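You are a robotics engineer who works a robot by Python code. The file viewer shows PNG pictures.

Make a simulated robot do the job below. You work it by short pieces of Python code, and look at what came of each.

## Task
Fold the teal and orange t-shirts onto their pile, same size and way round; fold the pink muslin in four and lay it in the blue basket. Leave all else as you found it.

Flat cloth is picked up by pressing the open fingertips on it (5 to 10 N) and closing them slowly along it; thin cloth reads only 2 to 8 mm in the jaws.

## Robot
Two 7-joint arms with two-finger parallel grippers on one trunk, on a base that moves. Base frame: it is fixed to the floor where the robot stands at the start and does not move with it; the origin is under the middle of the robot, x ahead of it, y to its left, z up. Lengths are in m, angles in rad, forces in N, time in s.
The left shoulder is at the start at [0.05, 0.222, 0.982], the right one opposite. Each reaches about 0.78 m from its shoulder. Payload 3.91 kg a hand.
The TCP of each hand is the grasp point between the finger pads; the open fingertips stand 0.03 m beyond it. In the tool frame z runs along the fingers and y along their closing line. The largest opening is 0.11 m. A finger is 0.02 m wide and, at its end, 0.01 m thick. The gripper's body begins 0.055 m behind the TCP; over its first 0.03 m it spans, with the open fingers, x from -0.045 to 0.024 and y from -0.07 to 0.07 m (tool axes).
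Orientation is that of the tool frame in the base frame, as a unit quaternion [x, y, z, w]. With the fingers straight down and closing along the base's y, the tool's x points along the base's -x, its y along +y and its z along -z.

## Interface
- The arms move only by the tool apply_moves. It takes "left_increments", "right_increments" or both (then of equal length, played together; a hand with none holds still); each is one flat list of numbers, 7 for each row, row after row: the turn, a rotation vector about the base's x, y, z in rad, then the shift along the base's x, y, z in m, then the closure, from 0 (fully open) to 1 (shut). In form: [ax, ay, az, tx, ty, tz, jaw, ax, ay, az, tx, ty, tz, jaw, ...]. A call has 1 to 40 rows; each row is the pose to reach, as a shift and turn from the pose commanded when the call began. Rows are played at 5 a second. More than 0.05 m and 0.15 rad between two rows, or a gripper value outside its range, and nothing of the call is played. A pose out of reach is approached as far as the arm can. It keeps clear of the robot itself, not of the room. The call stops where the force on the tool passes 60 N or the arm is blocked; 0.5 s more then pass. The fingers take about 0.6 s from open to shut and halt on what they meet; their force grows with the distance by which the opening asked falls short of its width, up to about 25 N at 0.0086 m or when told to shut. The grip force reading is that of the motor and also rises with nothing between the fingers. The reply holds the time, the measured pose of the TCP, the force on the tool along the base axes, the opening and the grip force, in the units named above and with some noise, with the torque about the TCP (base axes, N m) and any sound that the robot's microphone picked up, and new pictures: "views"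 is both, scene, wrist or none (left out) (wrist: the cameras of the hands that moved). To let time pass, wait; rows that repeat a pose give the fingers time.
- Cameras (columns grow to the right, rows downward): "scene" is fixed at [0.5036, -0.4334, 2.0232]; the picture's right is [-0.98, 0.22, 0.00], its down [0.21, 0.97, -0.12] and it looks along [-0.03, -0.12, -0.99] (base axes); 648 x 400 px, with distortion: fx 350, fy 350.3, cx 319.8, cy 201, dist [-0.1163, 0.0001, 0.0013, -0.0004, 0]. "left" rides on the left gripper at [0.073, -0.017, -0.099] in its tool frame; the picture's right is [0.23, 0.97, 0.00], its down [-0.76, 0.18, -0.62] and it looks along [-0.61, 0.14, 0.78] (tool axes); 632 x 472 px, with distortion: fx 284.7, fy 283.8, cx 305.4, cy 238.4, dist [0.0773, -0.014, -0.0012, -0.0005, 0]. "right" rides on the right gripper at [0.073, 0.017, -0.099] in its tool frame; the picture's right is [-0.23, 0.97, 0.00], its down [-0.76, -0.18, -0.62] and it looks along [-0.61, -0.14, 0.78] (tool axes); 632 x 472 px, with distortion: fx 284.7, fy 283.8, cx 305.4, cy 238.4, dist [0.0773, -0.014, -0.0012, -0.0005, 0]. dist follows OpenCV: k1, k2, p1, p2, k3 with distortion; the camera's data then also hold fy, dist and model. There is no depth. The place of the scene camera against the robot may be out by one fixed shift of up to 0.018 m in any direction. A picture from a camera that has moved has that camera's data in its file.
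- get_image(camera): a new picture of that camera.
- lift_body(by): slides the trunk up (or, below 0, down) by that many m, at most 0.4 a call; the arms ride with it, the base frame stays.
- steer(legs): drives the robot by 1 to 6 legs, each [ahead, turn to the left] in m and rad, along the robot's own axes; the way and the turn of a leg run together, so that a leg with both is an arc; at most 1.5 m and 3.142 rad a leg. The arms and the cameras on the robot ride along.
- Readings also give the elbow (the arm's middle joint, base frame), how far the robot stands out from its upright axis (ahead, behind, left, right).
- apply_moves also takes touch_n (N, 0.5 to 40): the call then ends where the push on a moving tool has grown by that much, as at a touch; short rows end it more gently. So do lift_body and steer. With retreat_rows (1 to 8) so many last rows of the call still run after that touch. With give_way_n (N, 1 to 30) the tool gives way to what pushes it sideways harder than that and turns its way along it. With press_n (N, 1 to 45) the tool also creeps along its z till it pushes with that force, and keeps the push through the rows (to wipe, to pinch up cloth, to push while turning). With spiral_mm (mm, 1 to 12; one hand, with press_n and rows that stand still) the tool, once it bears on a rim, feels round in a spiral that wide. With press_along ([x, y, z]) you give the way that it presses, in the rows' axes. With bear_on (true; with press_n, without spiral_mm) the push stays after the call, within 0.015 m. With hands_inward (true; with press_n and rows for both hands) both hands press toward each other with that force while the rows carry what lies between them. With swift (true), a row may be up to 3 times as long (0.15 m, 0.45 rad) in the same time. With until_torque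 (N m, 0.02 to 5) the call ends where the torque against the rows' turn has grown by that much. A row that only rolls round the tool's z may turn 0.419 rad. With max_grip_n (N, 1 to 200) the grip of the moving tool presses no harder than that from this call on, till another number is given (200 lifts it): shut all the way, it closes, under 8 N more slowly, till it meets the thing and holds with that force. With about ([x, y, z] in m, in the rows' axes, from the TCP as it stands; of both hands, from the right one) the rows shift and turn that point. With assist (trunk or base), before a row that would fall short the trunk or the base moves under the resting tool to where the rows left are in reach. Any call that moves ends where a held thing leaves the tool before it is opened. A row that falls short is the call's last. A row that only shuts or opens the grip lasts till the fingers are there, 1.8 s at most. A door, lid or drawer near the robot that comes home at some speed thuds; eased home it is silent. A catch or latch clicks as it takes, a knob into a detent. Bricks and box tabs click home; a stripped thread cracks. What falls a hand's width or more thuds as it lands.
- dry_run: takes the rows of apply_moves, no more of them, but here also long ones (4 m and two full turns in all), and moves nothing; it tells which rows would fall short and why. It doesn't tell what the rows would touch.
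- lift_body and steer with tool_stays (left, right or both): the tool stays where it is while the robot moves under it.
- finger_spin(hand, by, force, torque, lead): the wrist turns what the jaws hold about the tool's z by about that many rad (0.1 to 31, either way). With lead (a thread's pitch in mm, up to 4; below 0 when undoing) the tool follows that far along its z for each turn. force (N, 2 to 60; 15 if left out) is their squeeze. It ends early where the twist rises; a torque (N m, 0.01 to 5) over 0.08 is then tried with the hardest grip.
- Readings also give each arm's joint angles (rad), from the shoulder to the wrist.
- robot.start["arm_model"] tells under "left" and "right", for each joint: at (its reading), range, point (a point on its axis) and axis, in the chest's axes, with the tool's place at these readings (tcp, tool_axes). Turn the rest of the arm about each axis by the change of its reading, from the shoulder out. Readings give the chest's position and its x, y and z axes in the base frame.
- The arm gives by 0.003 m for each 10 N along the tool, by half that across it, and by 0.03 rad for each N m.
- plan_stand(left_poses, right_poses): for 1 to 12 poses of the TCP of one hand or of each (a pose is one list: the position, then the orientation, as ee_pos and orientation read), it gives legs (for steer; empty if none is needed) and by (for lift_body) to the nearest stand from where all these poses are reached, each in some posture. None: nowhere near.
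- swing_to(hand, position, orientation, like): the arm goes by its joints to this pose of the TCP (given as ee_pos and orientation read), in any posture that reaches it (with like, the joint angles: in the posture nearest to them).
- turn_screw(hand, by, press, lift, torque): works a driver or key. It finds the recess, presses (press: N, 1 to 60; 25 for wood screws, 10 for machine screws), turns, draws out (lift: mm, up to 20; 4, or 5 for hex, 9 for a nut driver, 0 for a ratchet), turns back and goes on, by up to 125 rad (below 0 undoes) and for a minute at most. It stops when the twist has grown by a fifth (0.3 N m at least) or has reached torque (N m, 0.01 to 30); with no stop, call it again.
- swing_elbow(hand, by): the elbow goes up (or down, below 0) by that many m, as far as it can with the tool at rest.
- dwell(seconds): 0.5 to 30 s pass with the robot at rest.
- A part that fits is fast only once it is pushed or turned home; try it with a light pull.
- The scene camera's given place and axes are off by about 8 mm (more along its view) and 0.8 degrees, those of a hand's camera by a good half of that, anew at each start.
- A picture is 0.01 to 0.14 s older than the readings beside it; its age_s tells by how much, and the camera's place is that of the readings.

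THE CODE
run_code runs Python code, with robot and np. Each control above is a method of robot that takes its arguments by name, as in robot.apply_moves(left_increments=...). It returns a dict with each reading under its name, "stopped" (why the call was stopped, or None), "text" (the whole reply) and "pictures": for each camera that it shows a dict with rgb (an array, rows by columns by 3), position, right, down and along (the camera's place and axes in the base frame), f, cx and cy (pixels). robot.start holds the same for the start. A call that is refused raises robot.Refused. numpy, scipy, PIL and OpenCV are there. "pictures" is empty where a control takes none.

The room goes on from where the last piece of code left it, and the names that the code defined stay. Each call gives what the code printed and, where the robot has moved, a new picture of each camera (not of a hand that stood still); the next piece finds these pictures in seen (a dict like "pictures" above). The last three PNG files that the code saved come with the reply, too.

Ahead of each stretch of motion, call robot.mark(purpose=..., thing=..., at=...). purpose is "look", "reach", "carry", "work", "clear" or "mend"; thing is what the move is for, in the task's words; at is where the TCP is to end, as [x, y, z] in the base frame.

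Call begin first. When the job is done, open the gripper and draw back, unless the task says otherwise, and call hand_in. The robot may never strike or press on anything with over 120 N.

Request:
begin()

```text
The code runs in /workdir/runs/start0.
t: 0.0
left_ee_pos: [0.4554, 0.097, 0.9587]
left_orientation: [0.0, 1.0, 0.001, -0.001]
left_wrist_force: [0.0, 0.0, 0.0]
left_torque: [0.0, 0.0, 0.0]
left_width: 0.11
left_finger_force: 0.1
left_joint angles: [2.023, 0.454, -1.66, 1.497, 1.969, -1.712, 1.054]
left_elbow: [0.299, 0.335, 1.101]
right_ee_pos: [0.3014, -0.2679, 1.0345]
right_orientation: [0.001, 1.0, 0.001, 0.0]
right_wrist_force: [0.0, 0.0, 0.0]
right_torque: [0.0, 0.0, 0.0]
right_width: 0.11
right_finger_force: 0.0
right_joint angles: [-0.112, 2.215, 0.7, 1.99, -0.756, 1.717, -2.382]
right_elbow: [0.086, -0.452, 1.168]
trunk travel left (down, up): [-0.224, 0.259]
robot x, y, heading: [0.0022, -0.0011, 0.001]
stands out: [0.5, 0.29, 0.4, 0.53]
chest position: [-0.0, -0.0, 0.9817]
chest axes: [[1.0, 0.0, 0.0], [0.0, 1.0, 0.0], [0.0, 0.0, 1.0]]
at 0 s; pictures: scene, right, left
```

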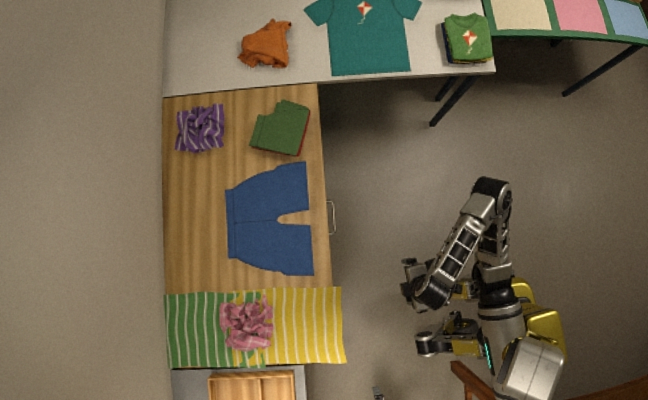

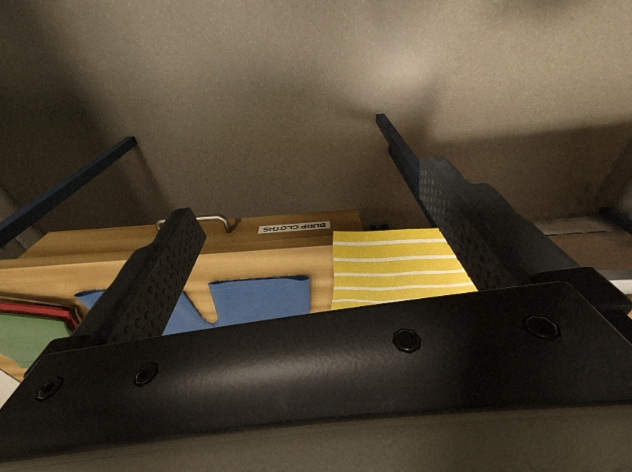

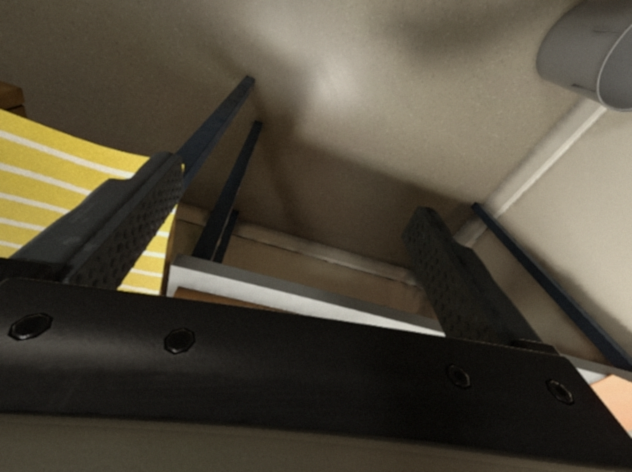

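```python
import cv2, numpy as np
from PIL import Image
print(robot.start.keys())
for k,v in robot.start.items():
    if k!='pictures': print(k, v)
p=robot.start['pictures']
for k in p:
    print(k,{a:(b if a!='rgb' else b.shape) for a,b in p[k].items()})
im=Image.fromarray(p['scene']['rgb'])
im.resize((1944,1200),Image.LANCZOS).save('scene_big.png')
```

```text
dict_keys(['stopped', 'text', 't', 'left_ee_pos', 'left_orientation', 'left_wrist_force', 'left_torque', 'left_width', 'left_finger_force', 'left_joint angles', 'left_elbow', 'right_ee_pos', 'right_orientation', 'right_wrist_force', 'right_torque', 'right_width', 'right_finger_force', 'right_joint angles', 'right_elbow', 'trunk travel left (down, up)', 'robot x, y, heading', 'stands out', 'chest position', 'chest axes', 'pictures', 'arm_model'])
stopped None
text t: 0.0
left_ee_pos: [0.4554, 0.097, 0.9587]
left_orientation: [0.0, 1.0, 0.001, -0.001]
left_wrist_force: [0.0, 0.0, 0.0]
left_torque: [0.0, 0.0, 0.0]
left_width: 0.11
left_finger_force: 0.1
left_joint angles: [2.023, 0.454, -1.66, 1.497, 1.969, -1.712, 1.054]
left_elbow: [0.299, 0.335, 1.101]
right_ee_pos: [0.3014, -0.2679, 1.0345]
right_orientation: [0.001, 1.0, 0.001, 0.0]
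right_wrist_force: [0.0, 0.0, 0.0]
right_torque: [0.0, 0.0, 0.0]
right_width: 0.11
right_finger_force: 0.0
right_joint angles: [-0.112, 2.215, 0.7, 1.99, -0.756, 1.717, -2.382]
right_elbow: [0.086, -0.452, 1.168]
trunk travel left (down, up): [-0.224, 0.259]
robot x, y, heading: [0.0022, -0.0011, 0.001]
stands out: [0.5, 0.29, 0.4, 0.53]
chest position: [-0.0, -0.0, 0.9817]
chest axes: [[1.0, 0.0, 0.0], [0.0, 1.0, 0.0], [0.0, 0.0, 1.0]]
t 0.0
left_ee_pos [0.4554, 0.097, 0.9587]
left_orientation [0.0, 1.0, 0.001, -0.001]
left_wrist_force [0.0, 0.0, 0.0]
left_torque [0.0, 0.0, 0.0]
left_width 0.11
left_finger_force 0.1
left_joint angles [2.023, 0.454, -1.66, 1.497, 1.969, -1.712, 1.054]
left_elbow [0.299, 0.335, 1.101]
right_ee_pos [0.3014, -0.2679, 1.0345]
right_orientation [0.001, 1.0, 0.001, 0.0]
right_wrist_force [0.0, 0.0, 0.0]
right_torque [0.0, 0.0, 0.0]
right_width 0.11
right_finger_force 0.0
right_joint angles [-0.112, 2.215, 0.7, 1.99, -0.756, 1.717, -2.382]
right_elbow [0.086, -0.452, 1.168]
trunk travel left (down, up) [-0.224, 0.259]
robot x, y, heading [0.0022, -0.0011, 0.001]
stands out [0.5, 0.29, 0.4, 0.53]
chest position [-0.0, -0.0, 0.9817]
chest axes [[1.0, 0.0, 0.0], [0.0, 1.0, 0.0], [0.0, 0.0, 1.0]]
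arm_model {'left': {'at': [2.02336, 0.45326, -1.65963, 1.49767, 1.96908, -1.71269, 1.05453], 'range': [[-1.15192, 2.96706], [-0.40143, 2.56563], [-2.56563, 2.56563], [0.03491, 2.51327], [-2.86234, 2.86234], [-2.00713, 2.00713], [-3.00197, 3.00197]], 'point': [[0.05, 0.1578, 0.0], [0.05, 0.2222, 0.0], [0.1222, 0.2613, 0.0351], [0.2992, 0.3346, 0.1192], [0.3598, 0.2653, 0.1397], [0.4556, 0.0967, 0.167], [0.4555, 0.0968, 0.112]], 'axis': [[0.0, -1.0, 0.0], [-0.4373, 0.0, 0.8993], [-0.8085, -0.4379, -0.3931], [0.4006, 0.0798, -0.9128], [-0.4889, 0.8611, -0.1393], [-0.8696, -0.4938, 0.0], [0.0011, -0.0018, 1.0]], 'slides': [False, False, False, False, False, False, False], 'tcp': [0.4554, 0.097, -0.023], 'tool_axes': [[-1.0, -0.0002, 0.0011], [-0.0002, 1.0, 0.0018], [-0.0011, 0.0018, -1.0]]}, 'right': {'at': [-0.11188, 2.21517, 0.70075, 1.99037, -0.75643, 1.71653, -2.3829], 'range': [[-1.15192, 2.96706], [-0.40143, 2.56563], [-2.56563, 2.56563], [0.03491, 2.51327], [-2.86234, 2.86234], [-2.00713, 2.00713], [-3.00197, 3.00197]], 'point': [[0.05, -0.1578, 0.0], [0.05, -0.2222, 0.0], [0.056, -0.2936, 0.0533], [0.0863, -0.4524, 0.1862], [0.1604, -0.4012, 0.2141], [0.3012, -0.2682, 0.2428], [0.3013, -0.2681, 0.1878]], 'axis': [[0.0, -1.0, 0.0], [-0.9938, 0.0, 0.1116], [0.067, -0.7995, 0.597], [-0.5726, 0.4592, 0.6792], [0.7189, 0.6795, 0.1467], [-0.6869, 0.7267, 0.0004], [0.0008, 0.0012, -1.0]], 'slides': [False, False, False, False, False, False, False], 'tcp': [0.3014, -0.2679, 0.0528], 'tool_axes': [[-1.0, 0.0014, -0.0008], [0.0014, 1.0, 0.0012], [0.0008, 0.0012, -1.0]]}}
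scene {'position': array([ 0.5036, -0.4334,  2.0232]), 'right': array([-0.9766,  0.2152,  0.    ]), 'down': array([ 0.2136,  0.9693, -0.122 ]), 'along': array([-0.0263, -0.1191, -0.9925]), 'f': 350.0, 'cx': 319.8, 'cy': 201.0, 'fy': 350.3, 'dist': array([-1.163e-01,  1.000e-04,  1.300e-03, -4.000e-04,  0.000e+00]), 'model': 'radial', 'age_s': 0.024, 'rgb': (400, 648, 3)}
right {'position': array([ 0.2278, -0.2491,  1.1328]), 'right': array([0.2281, 0.9736, 0.0024]), 'down': array([ 0.7605, -0.1797,  0.624 ]), 'along': array([ 0.6079, -0.1405, -0.7815]), 'f': 284.7, 'cx': 305.4, 'cy': 238.4, 'fy': 283.8, 'dist': array([ 0.0773, -0.014 , -0.0012, -0.0005,  0.    ]), 'model': 'radial', 'age_s': 0.03, 'rgb': (472, 632, 3)}
left {'position': array([0.382 , 0.0793, 1.0572]), 'right': array([-0.2278,  0.9737,  0.0025]), 'down': array([0.7617, 0.1766, 0.6233]), 'along': array([ 0.6066,  0.1439, -0.7819]), 'f': 284.7, 'cx': 305.4, 'cy': 238.4, 'fy': 283.8, 'dist': array([ 0.0773, -0.014 , -0.0012, -0.0005,  0.    ]), 'model': 'radial', 'age_s': 0.027, 'rgb': (472, 632, 3)}
at 0 s; pictures: scene_big.png
```

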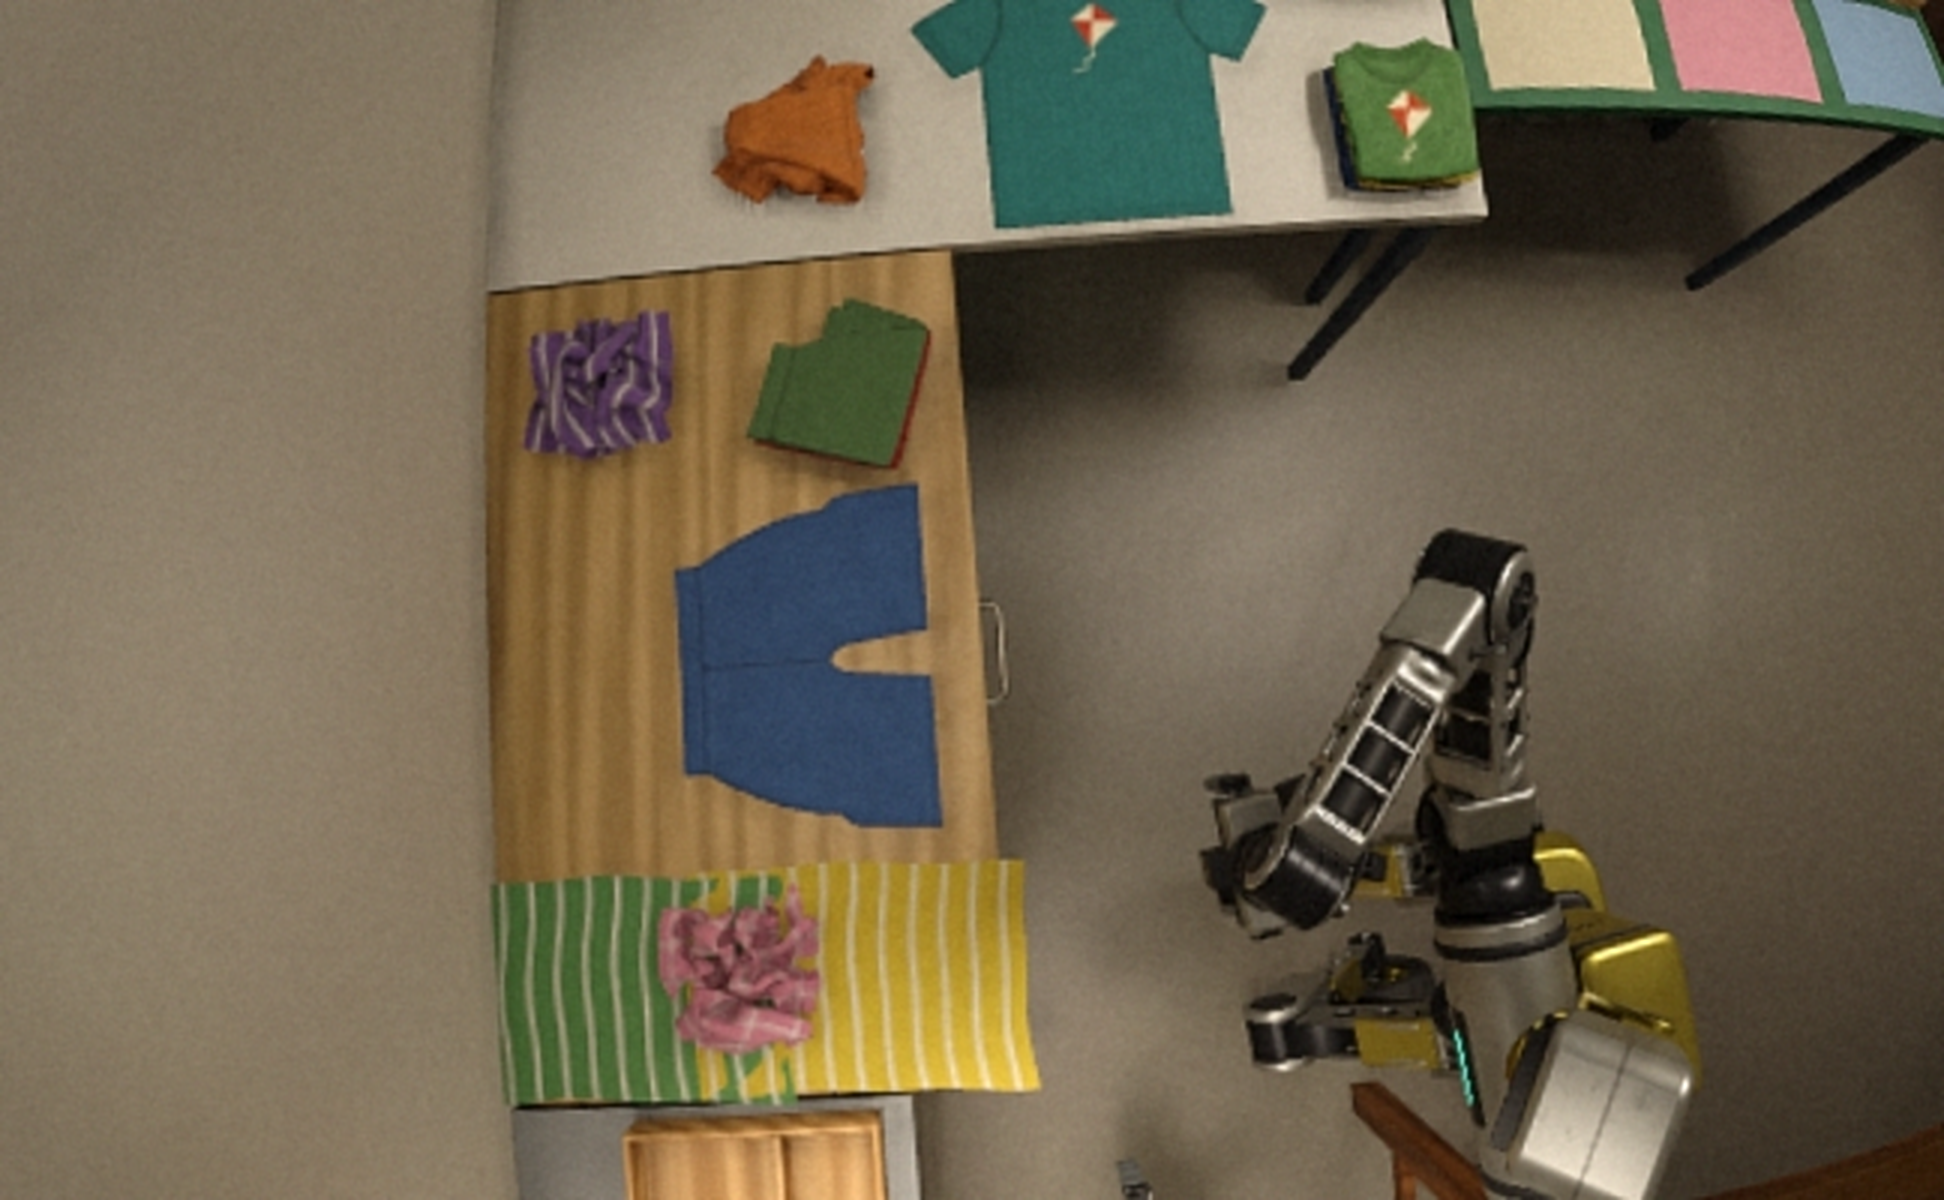

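```python
from scipy.spatial.transform import Rotation as Rot
def K(c): return np.array([[c['f'],0,c['cx']],[0,c.get('fy',c['f']),c['cy']],[0,0,1.]])
def Rm(c): return np.array([c['right'],c['down'],c['along']],float)
def ray(c,uv):
    uv=np.array(uv,float).reshape(-1,1,2)
    n=cv2.undistortPointsIter(uv,K(c),np.array(c['dist'],float),None,None,(3,100,1e-9)).reshape(-1,2)
    d=np.c_[n,np.ones(len(n))]@Rm(c)
    return d/np.linalg.norm(d,axis=1,keepdims=True)
def onz(c,uv,z):
    d=ray(c,uv); o=np.array(c['position'])
    return o+d*((z-o[2])/d[:,2:3])
def proj(c,P):
    P=np.array(P,float).reshape(-1,3)
    q=(P-np.array(c['position']))@Rm(c).T
    x=q[:,0]/q[:,2];y=q[:,1]/q[:,2]
    k1,k2,p1,p2,k3=c['dist']; r2=x*x+y*y
    s=1+k1*r2+k2*r2*r2+k3*r2**3
    xd=x*s+2*p1*x*y+p2*(r2+2*x*x); yd=y*s+p1*(r2+2*y*y)+2*p2*x*y
    return np.c_[c['f']*xd+c['cx'],c.get('fy',c['f'])*yd+c['cy']]
def tri(obs):
    A=np.zeros((3,3));b=np.zeros(3)
    for c,uv in obs:
        d=ray(c,uv)[0];M=np.eye(3)-np.outer(d,d);A+=M;b+=M@np.array(c['position'])
    P=np.linalg.solve(A,b)
    return P,[np.round(proj(c,P)[0]-np.array(uv),1) for c,uv in obs]
np.set_printoptions(precision=4,suppress=True,linewidth=160)
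S0=p['scene'];R0=p['right'];L0=p['left']
def crop(c,x0,y0,x1,y1,s,name):
    a=c['rgb'] if isinstance(c,dict) else c
    Image.fromarray(a).crop((x0,y0,x1,y1)).resize((int((x1-x0)*s),int((y1-y0)*s)),Image.LANCZOS).save(name)
print(tri([(S0,(341,286.5)),(R0,(333,231))]))
print(tri([(S0,(346.5,362.5)),(R0,(441,229))]))
print(tri([(S0,(314,275)),(R0,(310,279))]))
print(tri([(S0,(310.5,225.5)),(R0,(209,282))]))
crop(S0,380,0,648,130,6,'a.png')
crop(S0,200,0,440,100,7,'b.png')
crop(S0,160,270,400,400,7,'c.png')
```

```text
(array([ 0.4656, -0.2715,  0.8194]), [array([0. , 1.9]), array([-4.6, -0.3])])
(array([ 0.5047, -0.075 ,  0.8228]), [array([ -4. , -13.9]), array([39.8, -1.4])])
(array([ 0.548 , -0.326 ,  0.8214]), [array([-0.2,  3. ]), array([-6.2, -0.7])])
(array([ 0.5281, -0.4931,  0.8071]), [array([-1.3,  3.1]), array([-7.4, -1.6])])
at 0 s; pictures: a.png, b.png, c.png
```

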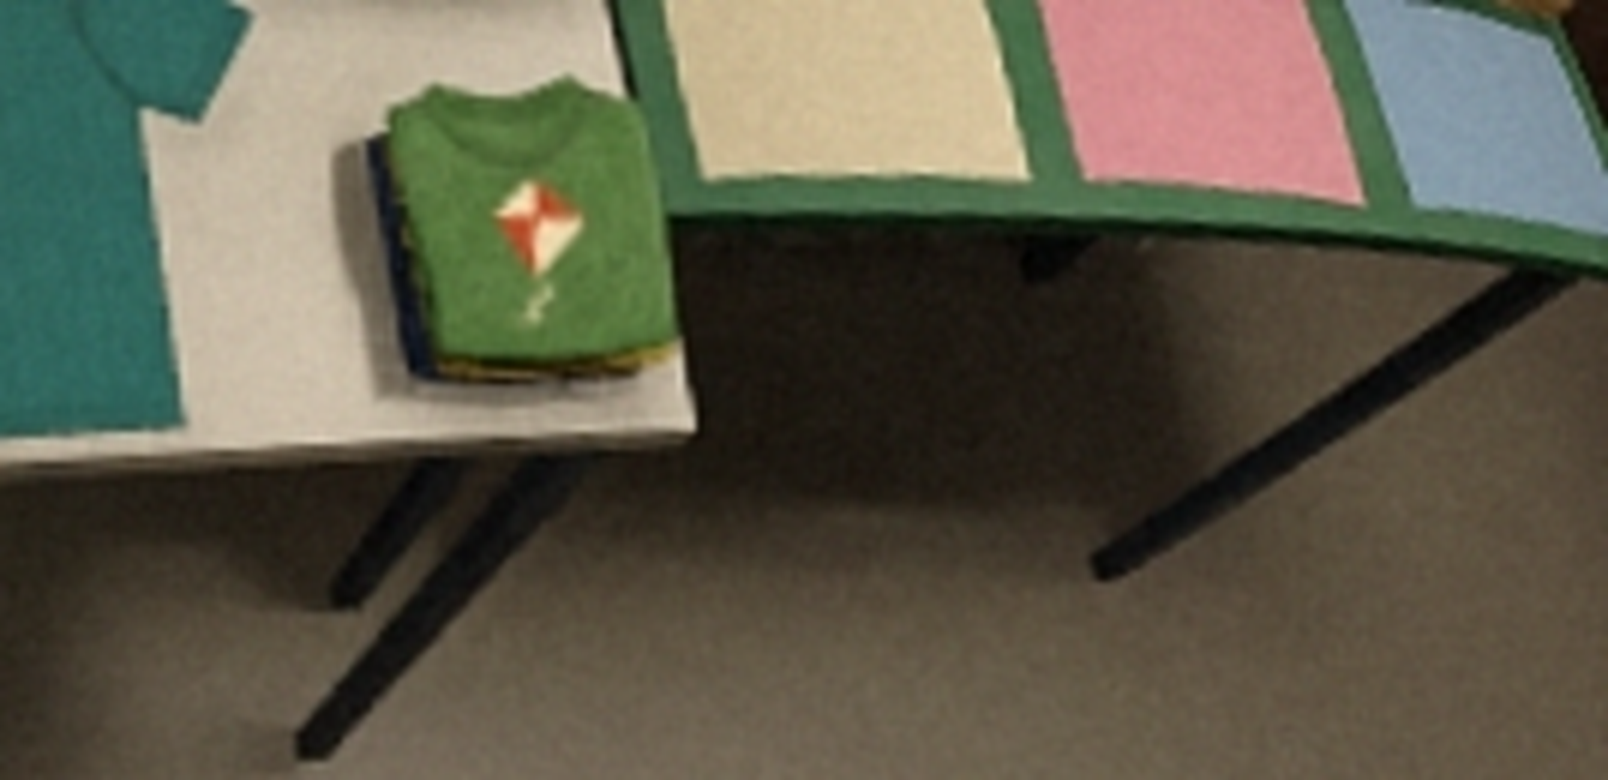

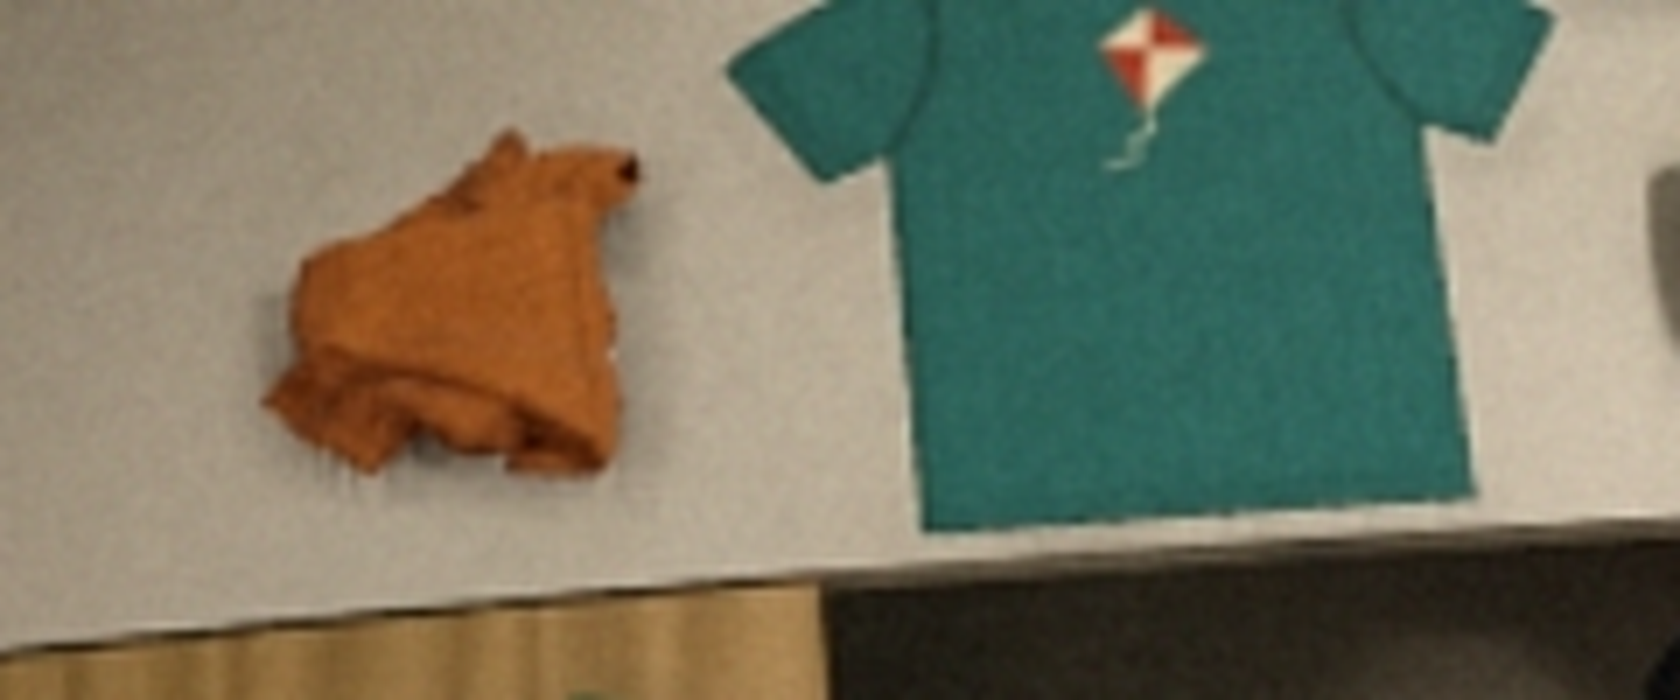

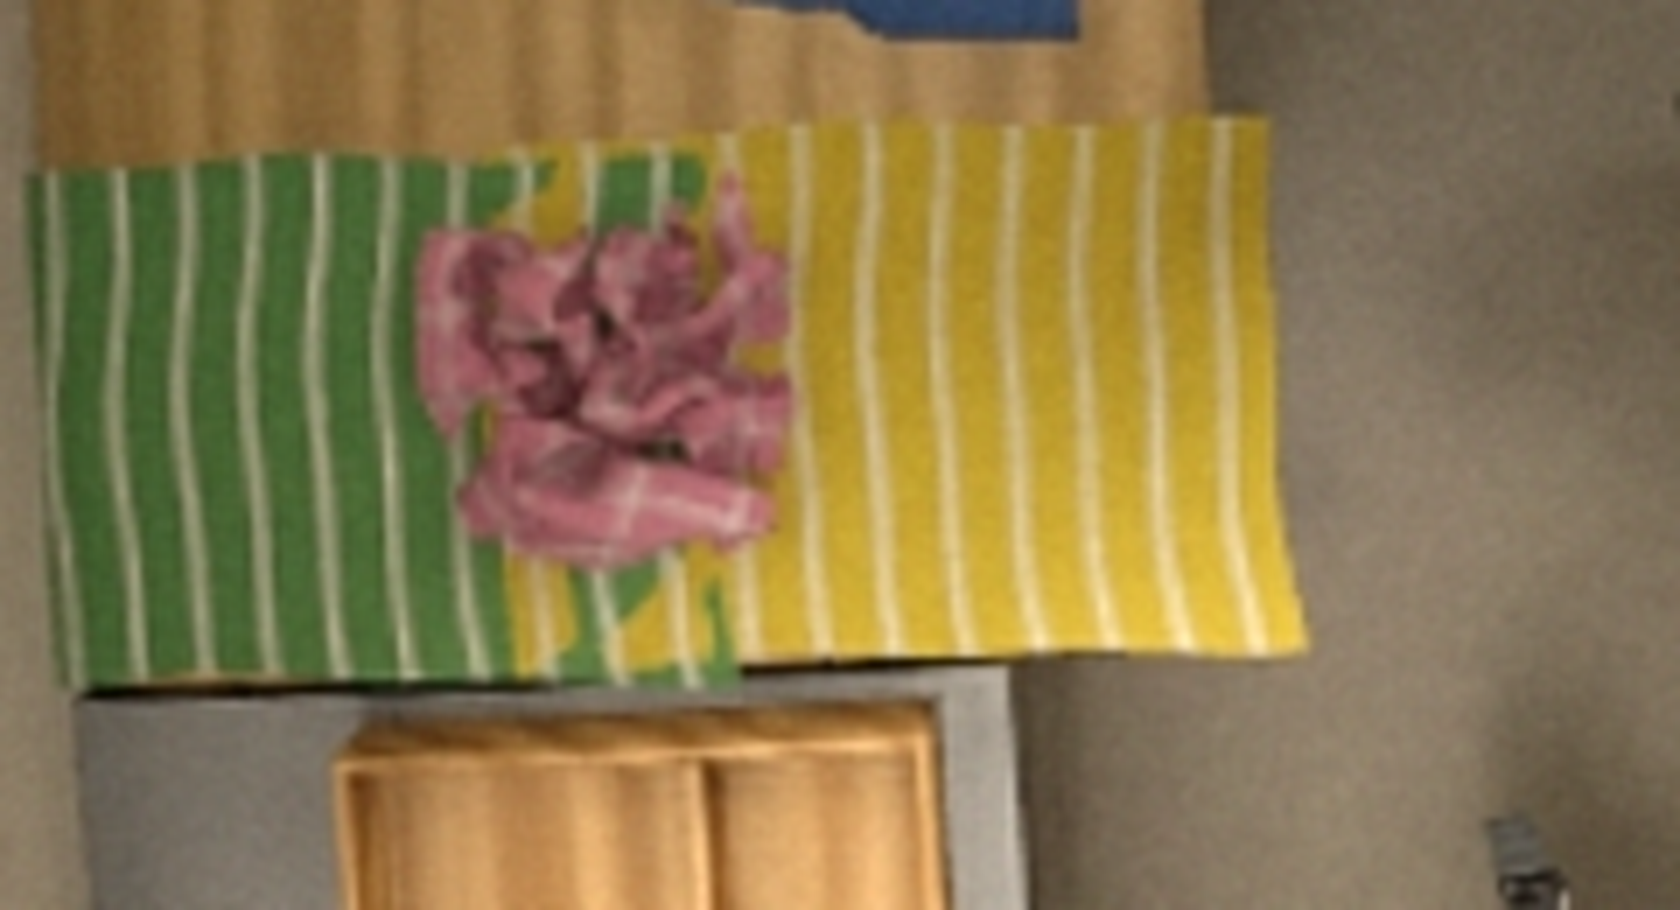

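```python
def ortho(c,z,x0,x1,y0,y1,res=0.002,grid=0.1,name=None,T=None):
    # picture: right = +x, up = +y (of frame T: (ox,oy,theta))
    xs=np.arange(x0,x1,res); ys=np.arange(y1,y0,-res)
    X,Y=np.meshgrid(xs,ys)
    Xb,Yb=X,Y
    if T is not None:
        cs,sn=np.cos(T[2]),np.sin(T[2]); Xb=T[0]+cs*X-sn*Y; Yb=T[1]+sn*X+cs*Y
    P=np.c_[Xb.ravel(),Yb.ravel(),np.full(X.size,z)]
    uv=proj(c,P)
    q=(P-np.array(c['position']))@Rm(c).T
    bad=(q[:,2]<0.01)|(np.hypot(q[:,0],q[:,1])/np.maximum(q[:,2],1e-6)>1.55)
    uv[bad]=-10
    m=uv.reshape(X.shape+(2,)).astype(np.float32)
    o=cv2.remap(c['rgb'],m[...,0],m[...,1],cv2.INTER_CUBIC)
    o=np.ascontiguousarray(o)
    raw=o.copy()
    if grid:
        ov=o.copy()
        for gx in np.arange(np.ceil(x0/grid)*grid,x1,grid):
            u=int(round((gx-x0)/res)); cv2.line(ov,(u,0),(u,o.shape[0]),(255,255,255),1)
        for gy in np.arange(np.ceil(y0/grid)*grid,y1,grid):
            v=int(round((y1-gy)/res)); cv2.line(ov,(0,v),(o.shape[1],v),(255,255,255),1)
        o=cv2.addWeighted(o,0.75,ov,0.25,0)
        for gx in np.arange(np.ceil(x0/grid)*grid,x1,grid):
            u=int(round((gx-x0)/res)); cv2.putText(o,'%.2f'%gx,(u+2,12),cv2.FONT_HERSHEY_SIMPLEX,0.4,(255,255,0),1)
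        for gy in np.arange(np.ceil(y0/grid)*grid,y1,grid):
            v=int(round((y1-gy)/res)); cv2.putText(o,'%.2f'%gy,(2,v-2),cv2.FONT_HERSHEY_SIMPLEX,0.4,(255,255,0),1)
    if name: Image.fromarray(o).save(name)
    return raw
_=ortho(S0,0.82,-1.3,1.4,-1.9,0.4,0.002,0.1,'a.png')
print(onz(S0,[(163,97),(317,84),(495,72),(483,0),(491,35),(648,44),(333,288),(170,368)],0.82))
print(onz(S0,[(432,126),(436,100),(563,96),(553,46)],0.0))
```

```text
[[ 0.9595 -1.0865  0.82  ]
 [ 0.3887 -1.0019  0.82  ]
 [-0.2919 -0.9202  0.82  ]
 [-0.3533 -1.2389  0.82  ]
 [-0.3299 -1.0769  0.82  ]
 [-1.1749 -0.9694  0.82  ]
 [ 0.4918 -0.2789  0.82  ]
 [ 1.0988 -0.1247  0.82  ]]
[[-0.3177 -0.979   0.    ]
 [-0.3892 -1.1371  0.    ]
 [-1.2681 -1.0138  0.    ]
 [-1.3351 -1.376   0.    ]]
at 0 s; pictures: a.png
```

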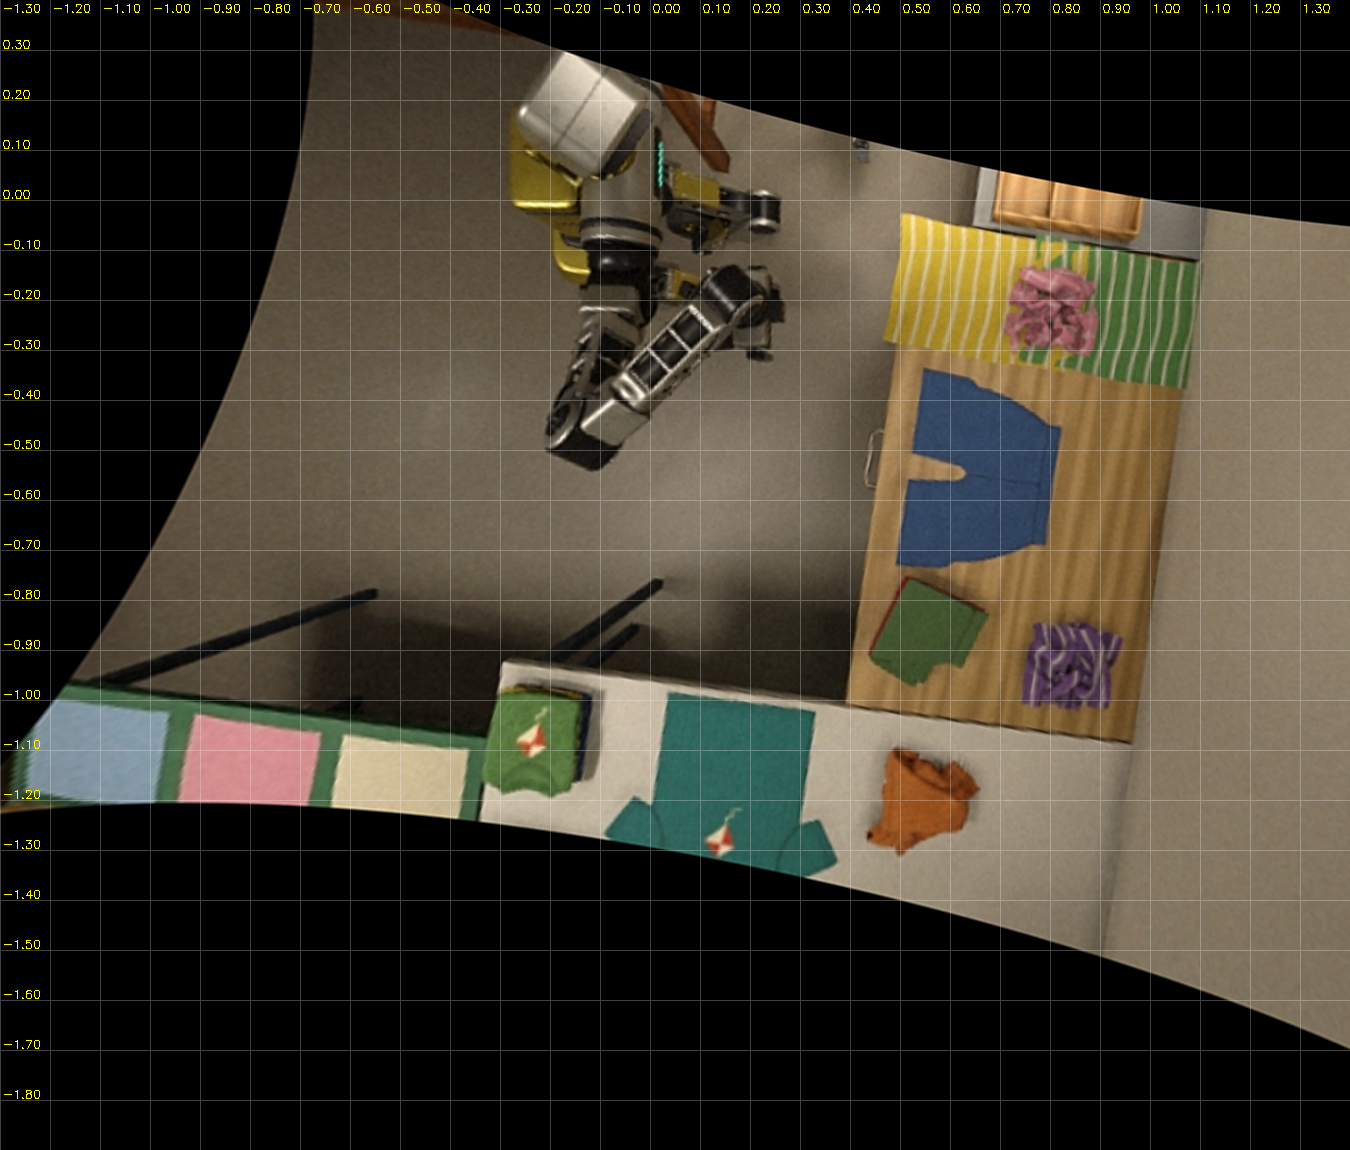

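```python
crop(S0,360,160,648,400,5,'a.png')
crop(L0,0,0,632,472,2,'b.png')
crop(R0,0,0,632,472,2,'c.png')
```

```text
at 0 s; pictures: a.png, b.png, c.png
```

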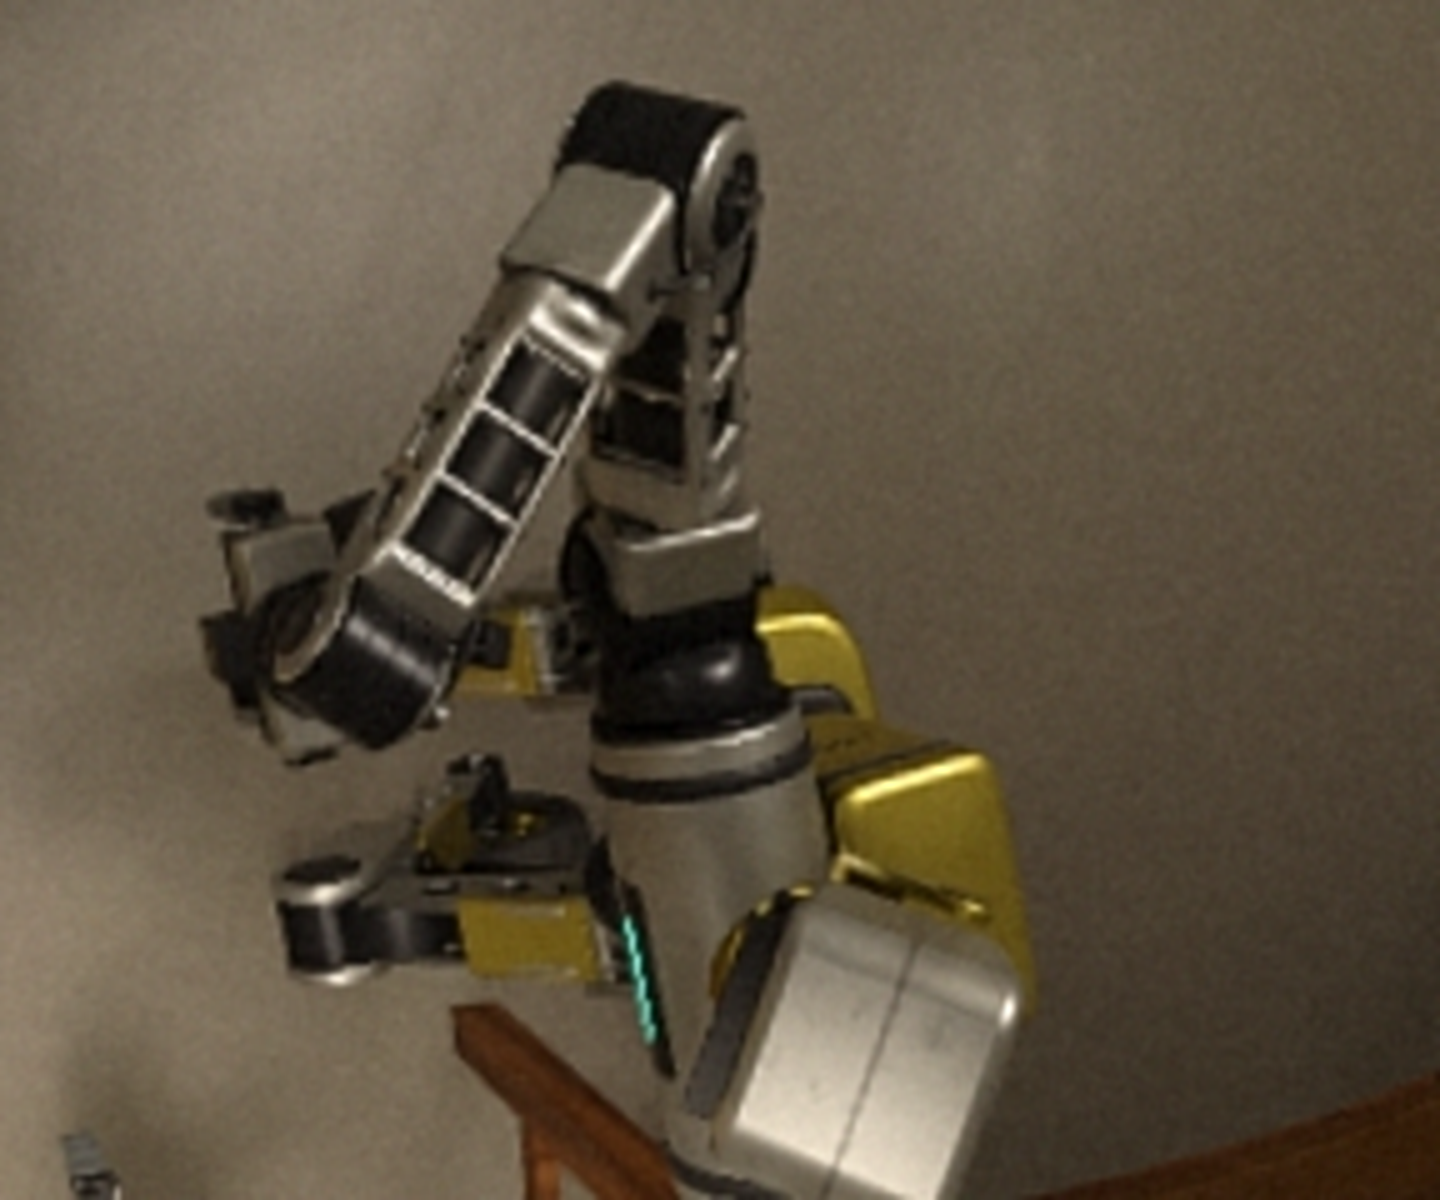

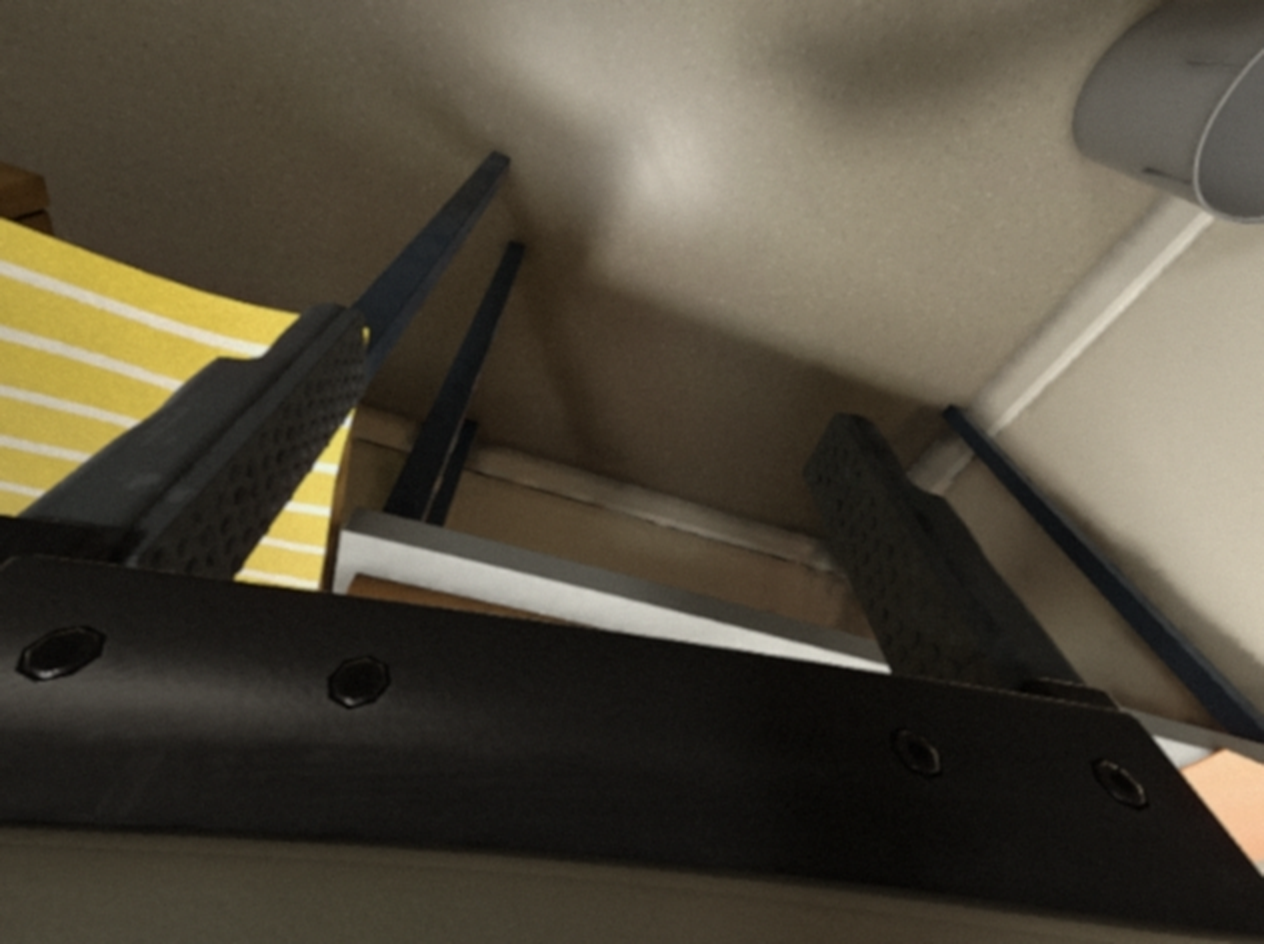

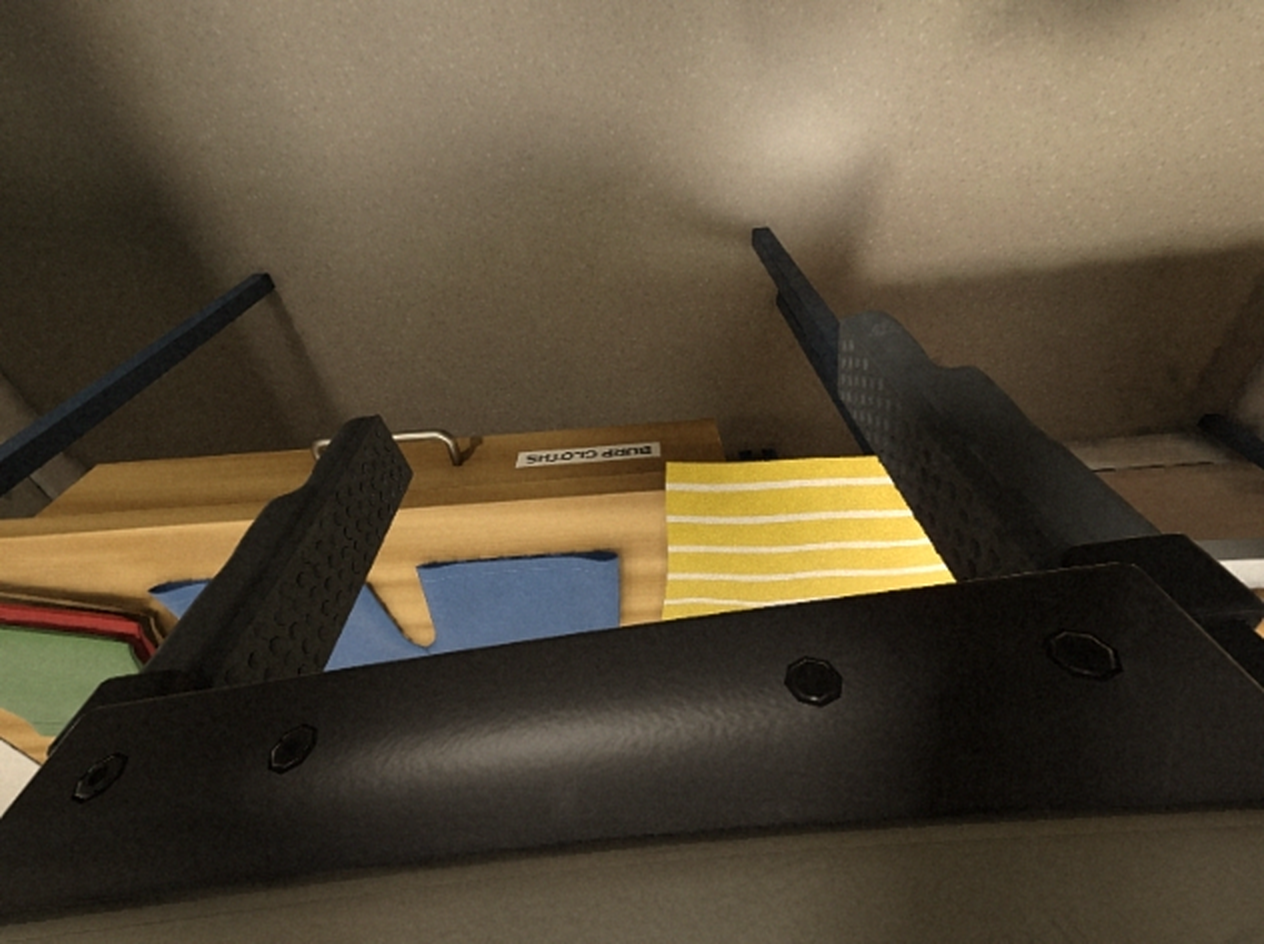

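```python
TH=np.deg2rad(-7.5)
def show(r,keys=('t','stopped','left_ee_pos','left_orientation','left_wrist_force','left_width','right_ee_pos','right_orientation','right_wrist_force','right_width','robot x, y, heading','chest position')):
    print(' | '.join('%s=%s'%(k,r.get(k)) for k in keys))
robot.mark(purpose='reach',thing='teal t-shirt',at=[0.13,-1.11,1.11])
r=robot.lift_body(by=0.15); print(r['text'])
r=robot.steer(legs=[[0.272,-1.70],[0.47,0]]); print(r['text'])
last=r
print({a:b for a,b in r['pictures']['scene'].items() if a!='rgb'})
```

```text
t: 2.4
left_ee_pos: [0.4554, 0.0971, 1.1078]
left_orientation: [0.0, 1.0, 0.001, -0.001]
left_wrist_force: [0.8, -0.4, -0.2]
left_torque: [0.0, 0.08, -0.13]
left_width: 0.11
left_finger_force: 0.0
left_joint angles: [2.023, 0.454, -1.663, 1.499, 1.969, -1.709, 1.054]
left_elbow: [0.299, 0.335, 1.251]
right_ee_pos: [0.3012, -0.2679, 1.1842]
right_orientation: [0.001, 1.0, 0.001, 0.0]
right_wrist_force: [0.1, 0.4, -0.2]
right_torque: [0.09, -0.13, -0.14]
right_width: 0.11
right_finger_force: 0.1
right_joint angles: [-0.112, 2.213, 0.702, 1.993, -0.757, 1.716, -2.381]
right_elbow: [0.086, -0.453, 1.318]
trunk travel left (down, up): [-0.374, 0.109]
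robot x, y, heading: [0.0022, -0.0011, 0.001]
stands out: [0.5, 0.29, 0.4, 0.53]
chest position: [0.0001, 0.0, 1.132]
chest axes: [[1.0, 0.0, -0.0001], [0.0, 1.0, 0.0], [0.0001, 0.0, 1.0]]
t: 9.6
left_ee_pos: [0.1377, -1.1092, 1.1084]
left_orientation: [0.751, 0.661, 0.001, 0.0]
left_wrist_force: [-1.3, 0.2, 0.5]
left_torque: [-0.09, -0.16, -0.16]
left_width: 0.11
left_finger_force: 0.0
left_joint angles: [2.023, 0.454, -1.662, 1.499, 1.969, -1.71, 1.054]
left_elbow: [0.393, -0.984, 1.251]
right_ee_pos: [-0.205, -0.9104, 1.1844]
right_orientation: [0.751, 0.661, 0.001, 0.001]
right_wrist_force: [-1.8, 0.5, 1.8]
right_torque: [-0.08, -0.36, -0.04]
right_width: 0.11
right_finger_force: 0.0
right_joint angles: [-0.113, 2.215, 0.702, 1.991, -0.757, 1.716, -2.382]
right_elbow: [-0.361, -0.673, 1.318]
trunk travel left (down, up): [-0.374, 0.108]
robot x, y, heading: [0.1018, -0.6465, -1.697]
stands out: [0.5, 0.29, 0.4, 0.53]
chest position: [0.099, -0.6452, 1.132]
chest axes: [[-0.1265, -0.992, -0.0003], [0.992, -0.1265, 0.0], [0.0, -0.0003, 1.0]]
cut short: leg 1
{'position': array([ 0.5036, -0.4334,  2.0232]), 'right': array([-0.9766,  0.2152,  0.    ]), 'down': array([ 0.2136,  0.9693, -0.122 ]), 'along': array([-0.0263, -0.1191, -0.9925]), 'f': 350.0, 'cx': 319.8, 'cy': 201.0, 'fy': 350.3, 'dist': array([-0.1163,  0.0001,  0.0013, -0.0004,  0.    ]), 'model': 'radial', 'age_s': 0.021}
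at 10 s; pictures: scene, right, left
```

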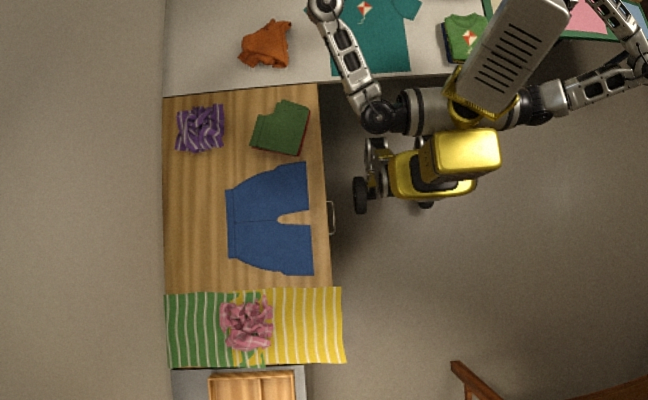

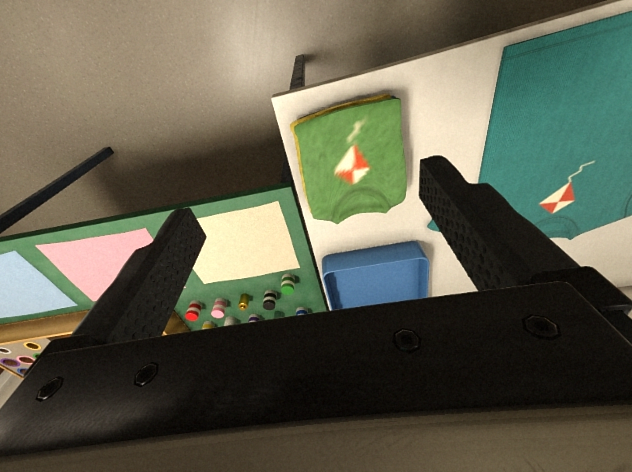

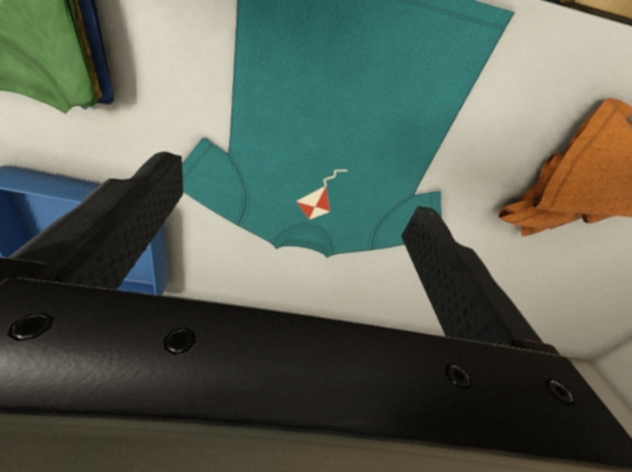

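```python
S1,R1,L1=seen['scene'],seen['right'],seen['left']
crop(R1,0,60,460,400,3.5,'a.png')
crop(L1,0,0,632,360,2.7,'b.png')
print(tri([(S0,(332,75.5)),(L1,(514.5,13))]))
print(tri([(S0,(410.5,70.7)),(R1,(504.5,47))]))
print(tri([(S0,(495.5,71.5)),(R1,(272.5,97))]))
print(tri([(S0,(413,20)),(L1,(207,138))]))
print(tri([(S0,(364.5,7)),(L1,(314,205)),(R1,(560,199))]))
print(tri([(S0,(469.7,35.7)),(R1,(351,167))]))
print(tri([(S0,(560.5,29.5)),(R1,(148,228))]))
```

```text
(array([ 0.3326, -1.0209,  0.8354]), [array([-1.1, -1.1]), array([-1.5, -6.3])])
(array([ 0.0416, -0.9731,  0.836 ]), [array([0.3, 0.7]), array([0.7, 2.3])])
(array([-0.2506, -0.9016,  0.8832]), [array([-0.9, -1.2]), array([-3.5, -3.7])])
(array([ 0.0303, -1.1323,  0.9283]), [array([-5. , -1.5]), array([-19.3, -12. ])])
(array([ 0.1537, -1.2623,  0.8333]), [array([-2.2,  3.1]), array([-9. , -1.4]), array([5.9, 5.1])])
(array([-0.1778, -1.0246,  0.918 ]), [array([0.4, 2.3]), array([2.1, 5.5])])
(array([-0.1195, -0.7896,  1.3648]), [array([-6.4, -3.7]), array([51.7, 12.6])])
at 10 s; pictures: a.png, b.png
```

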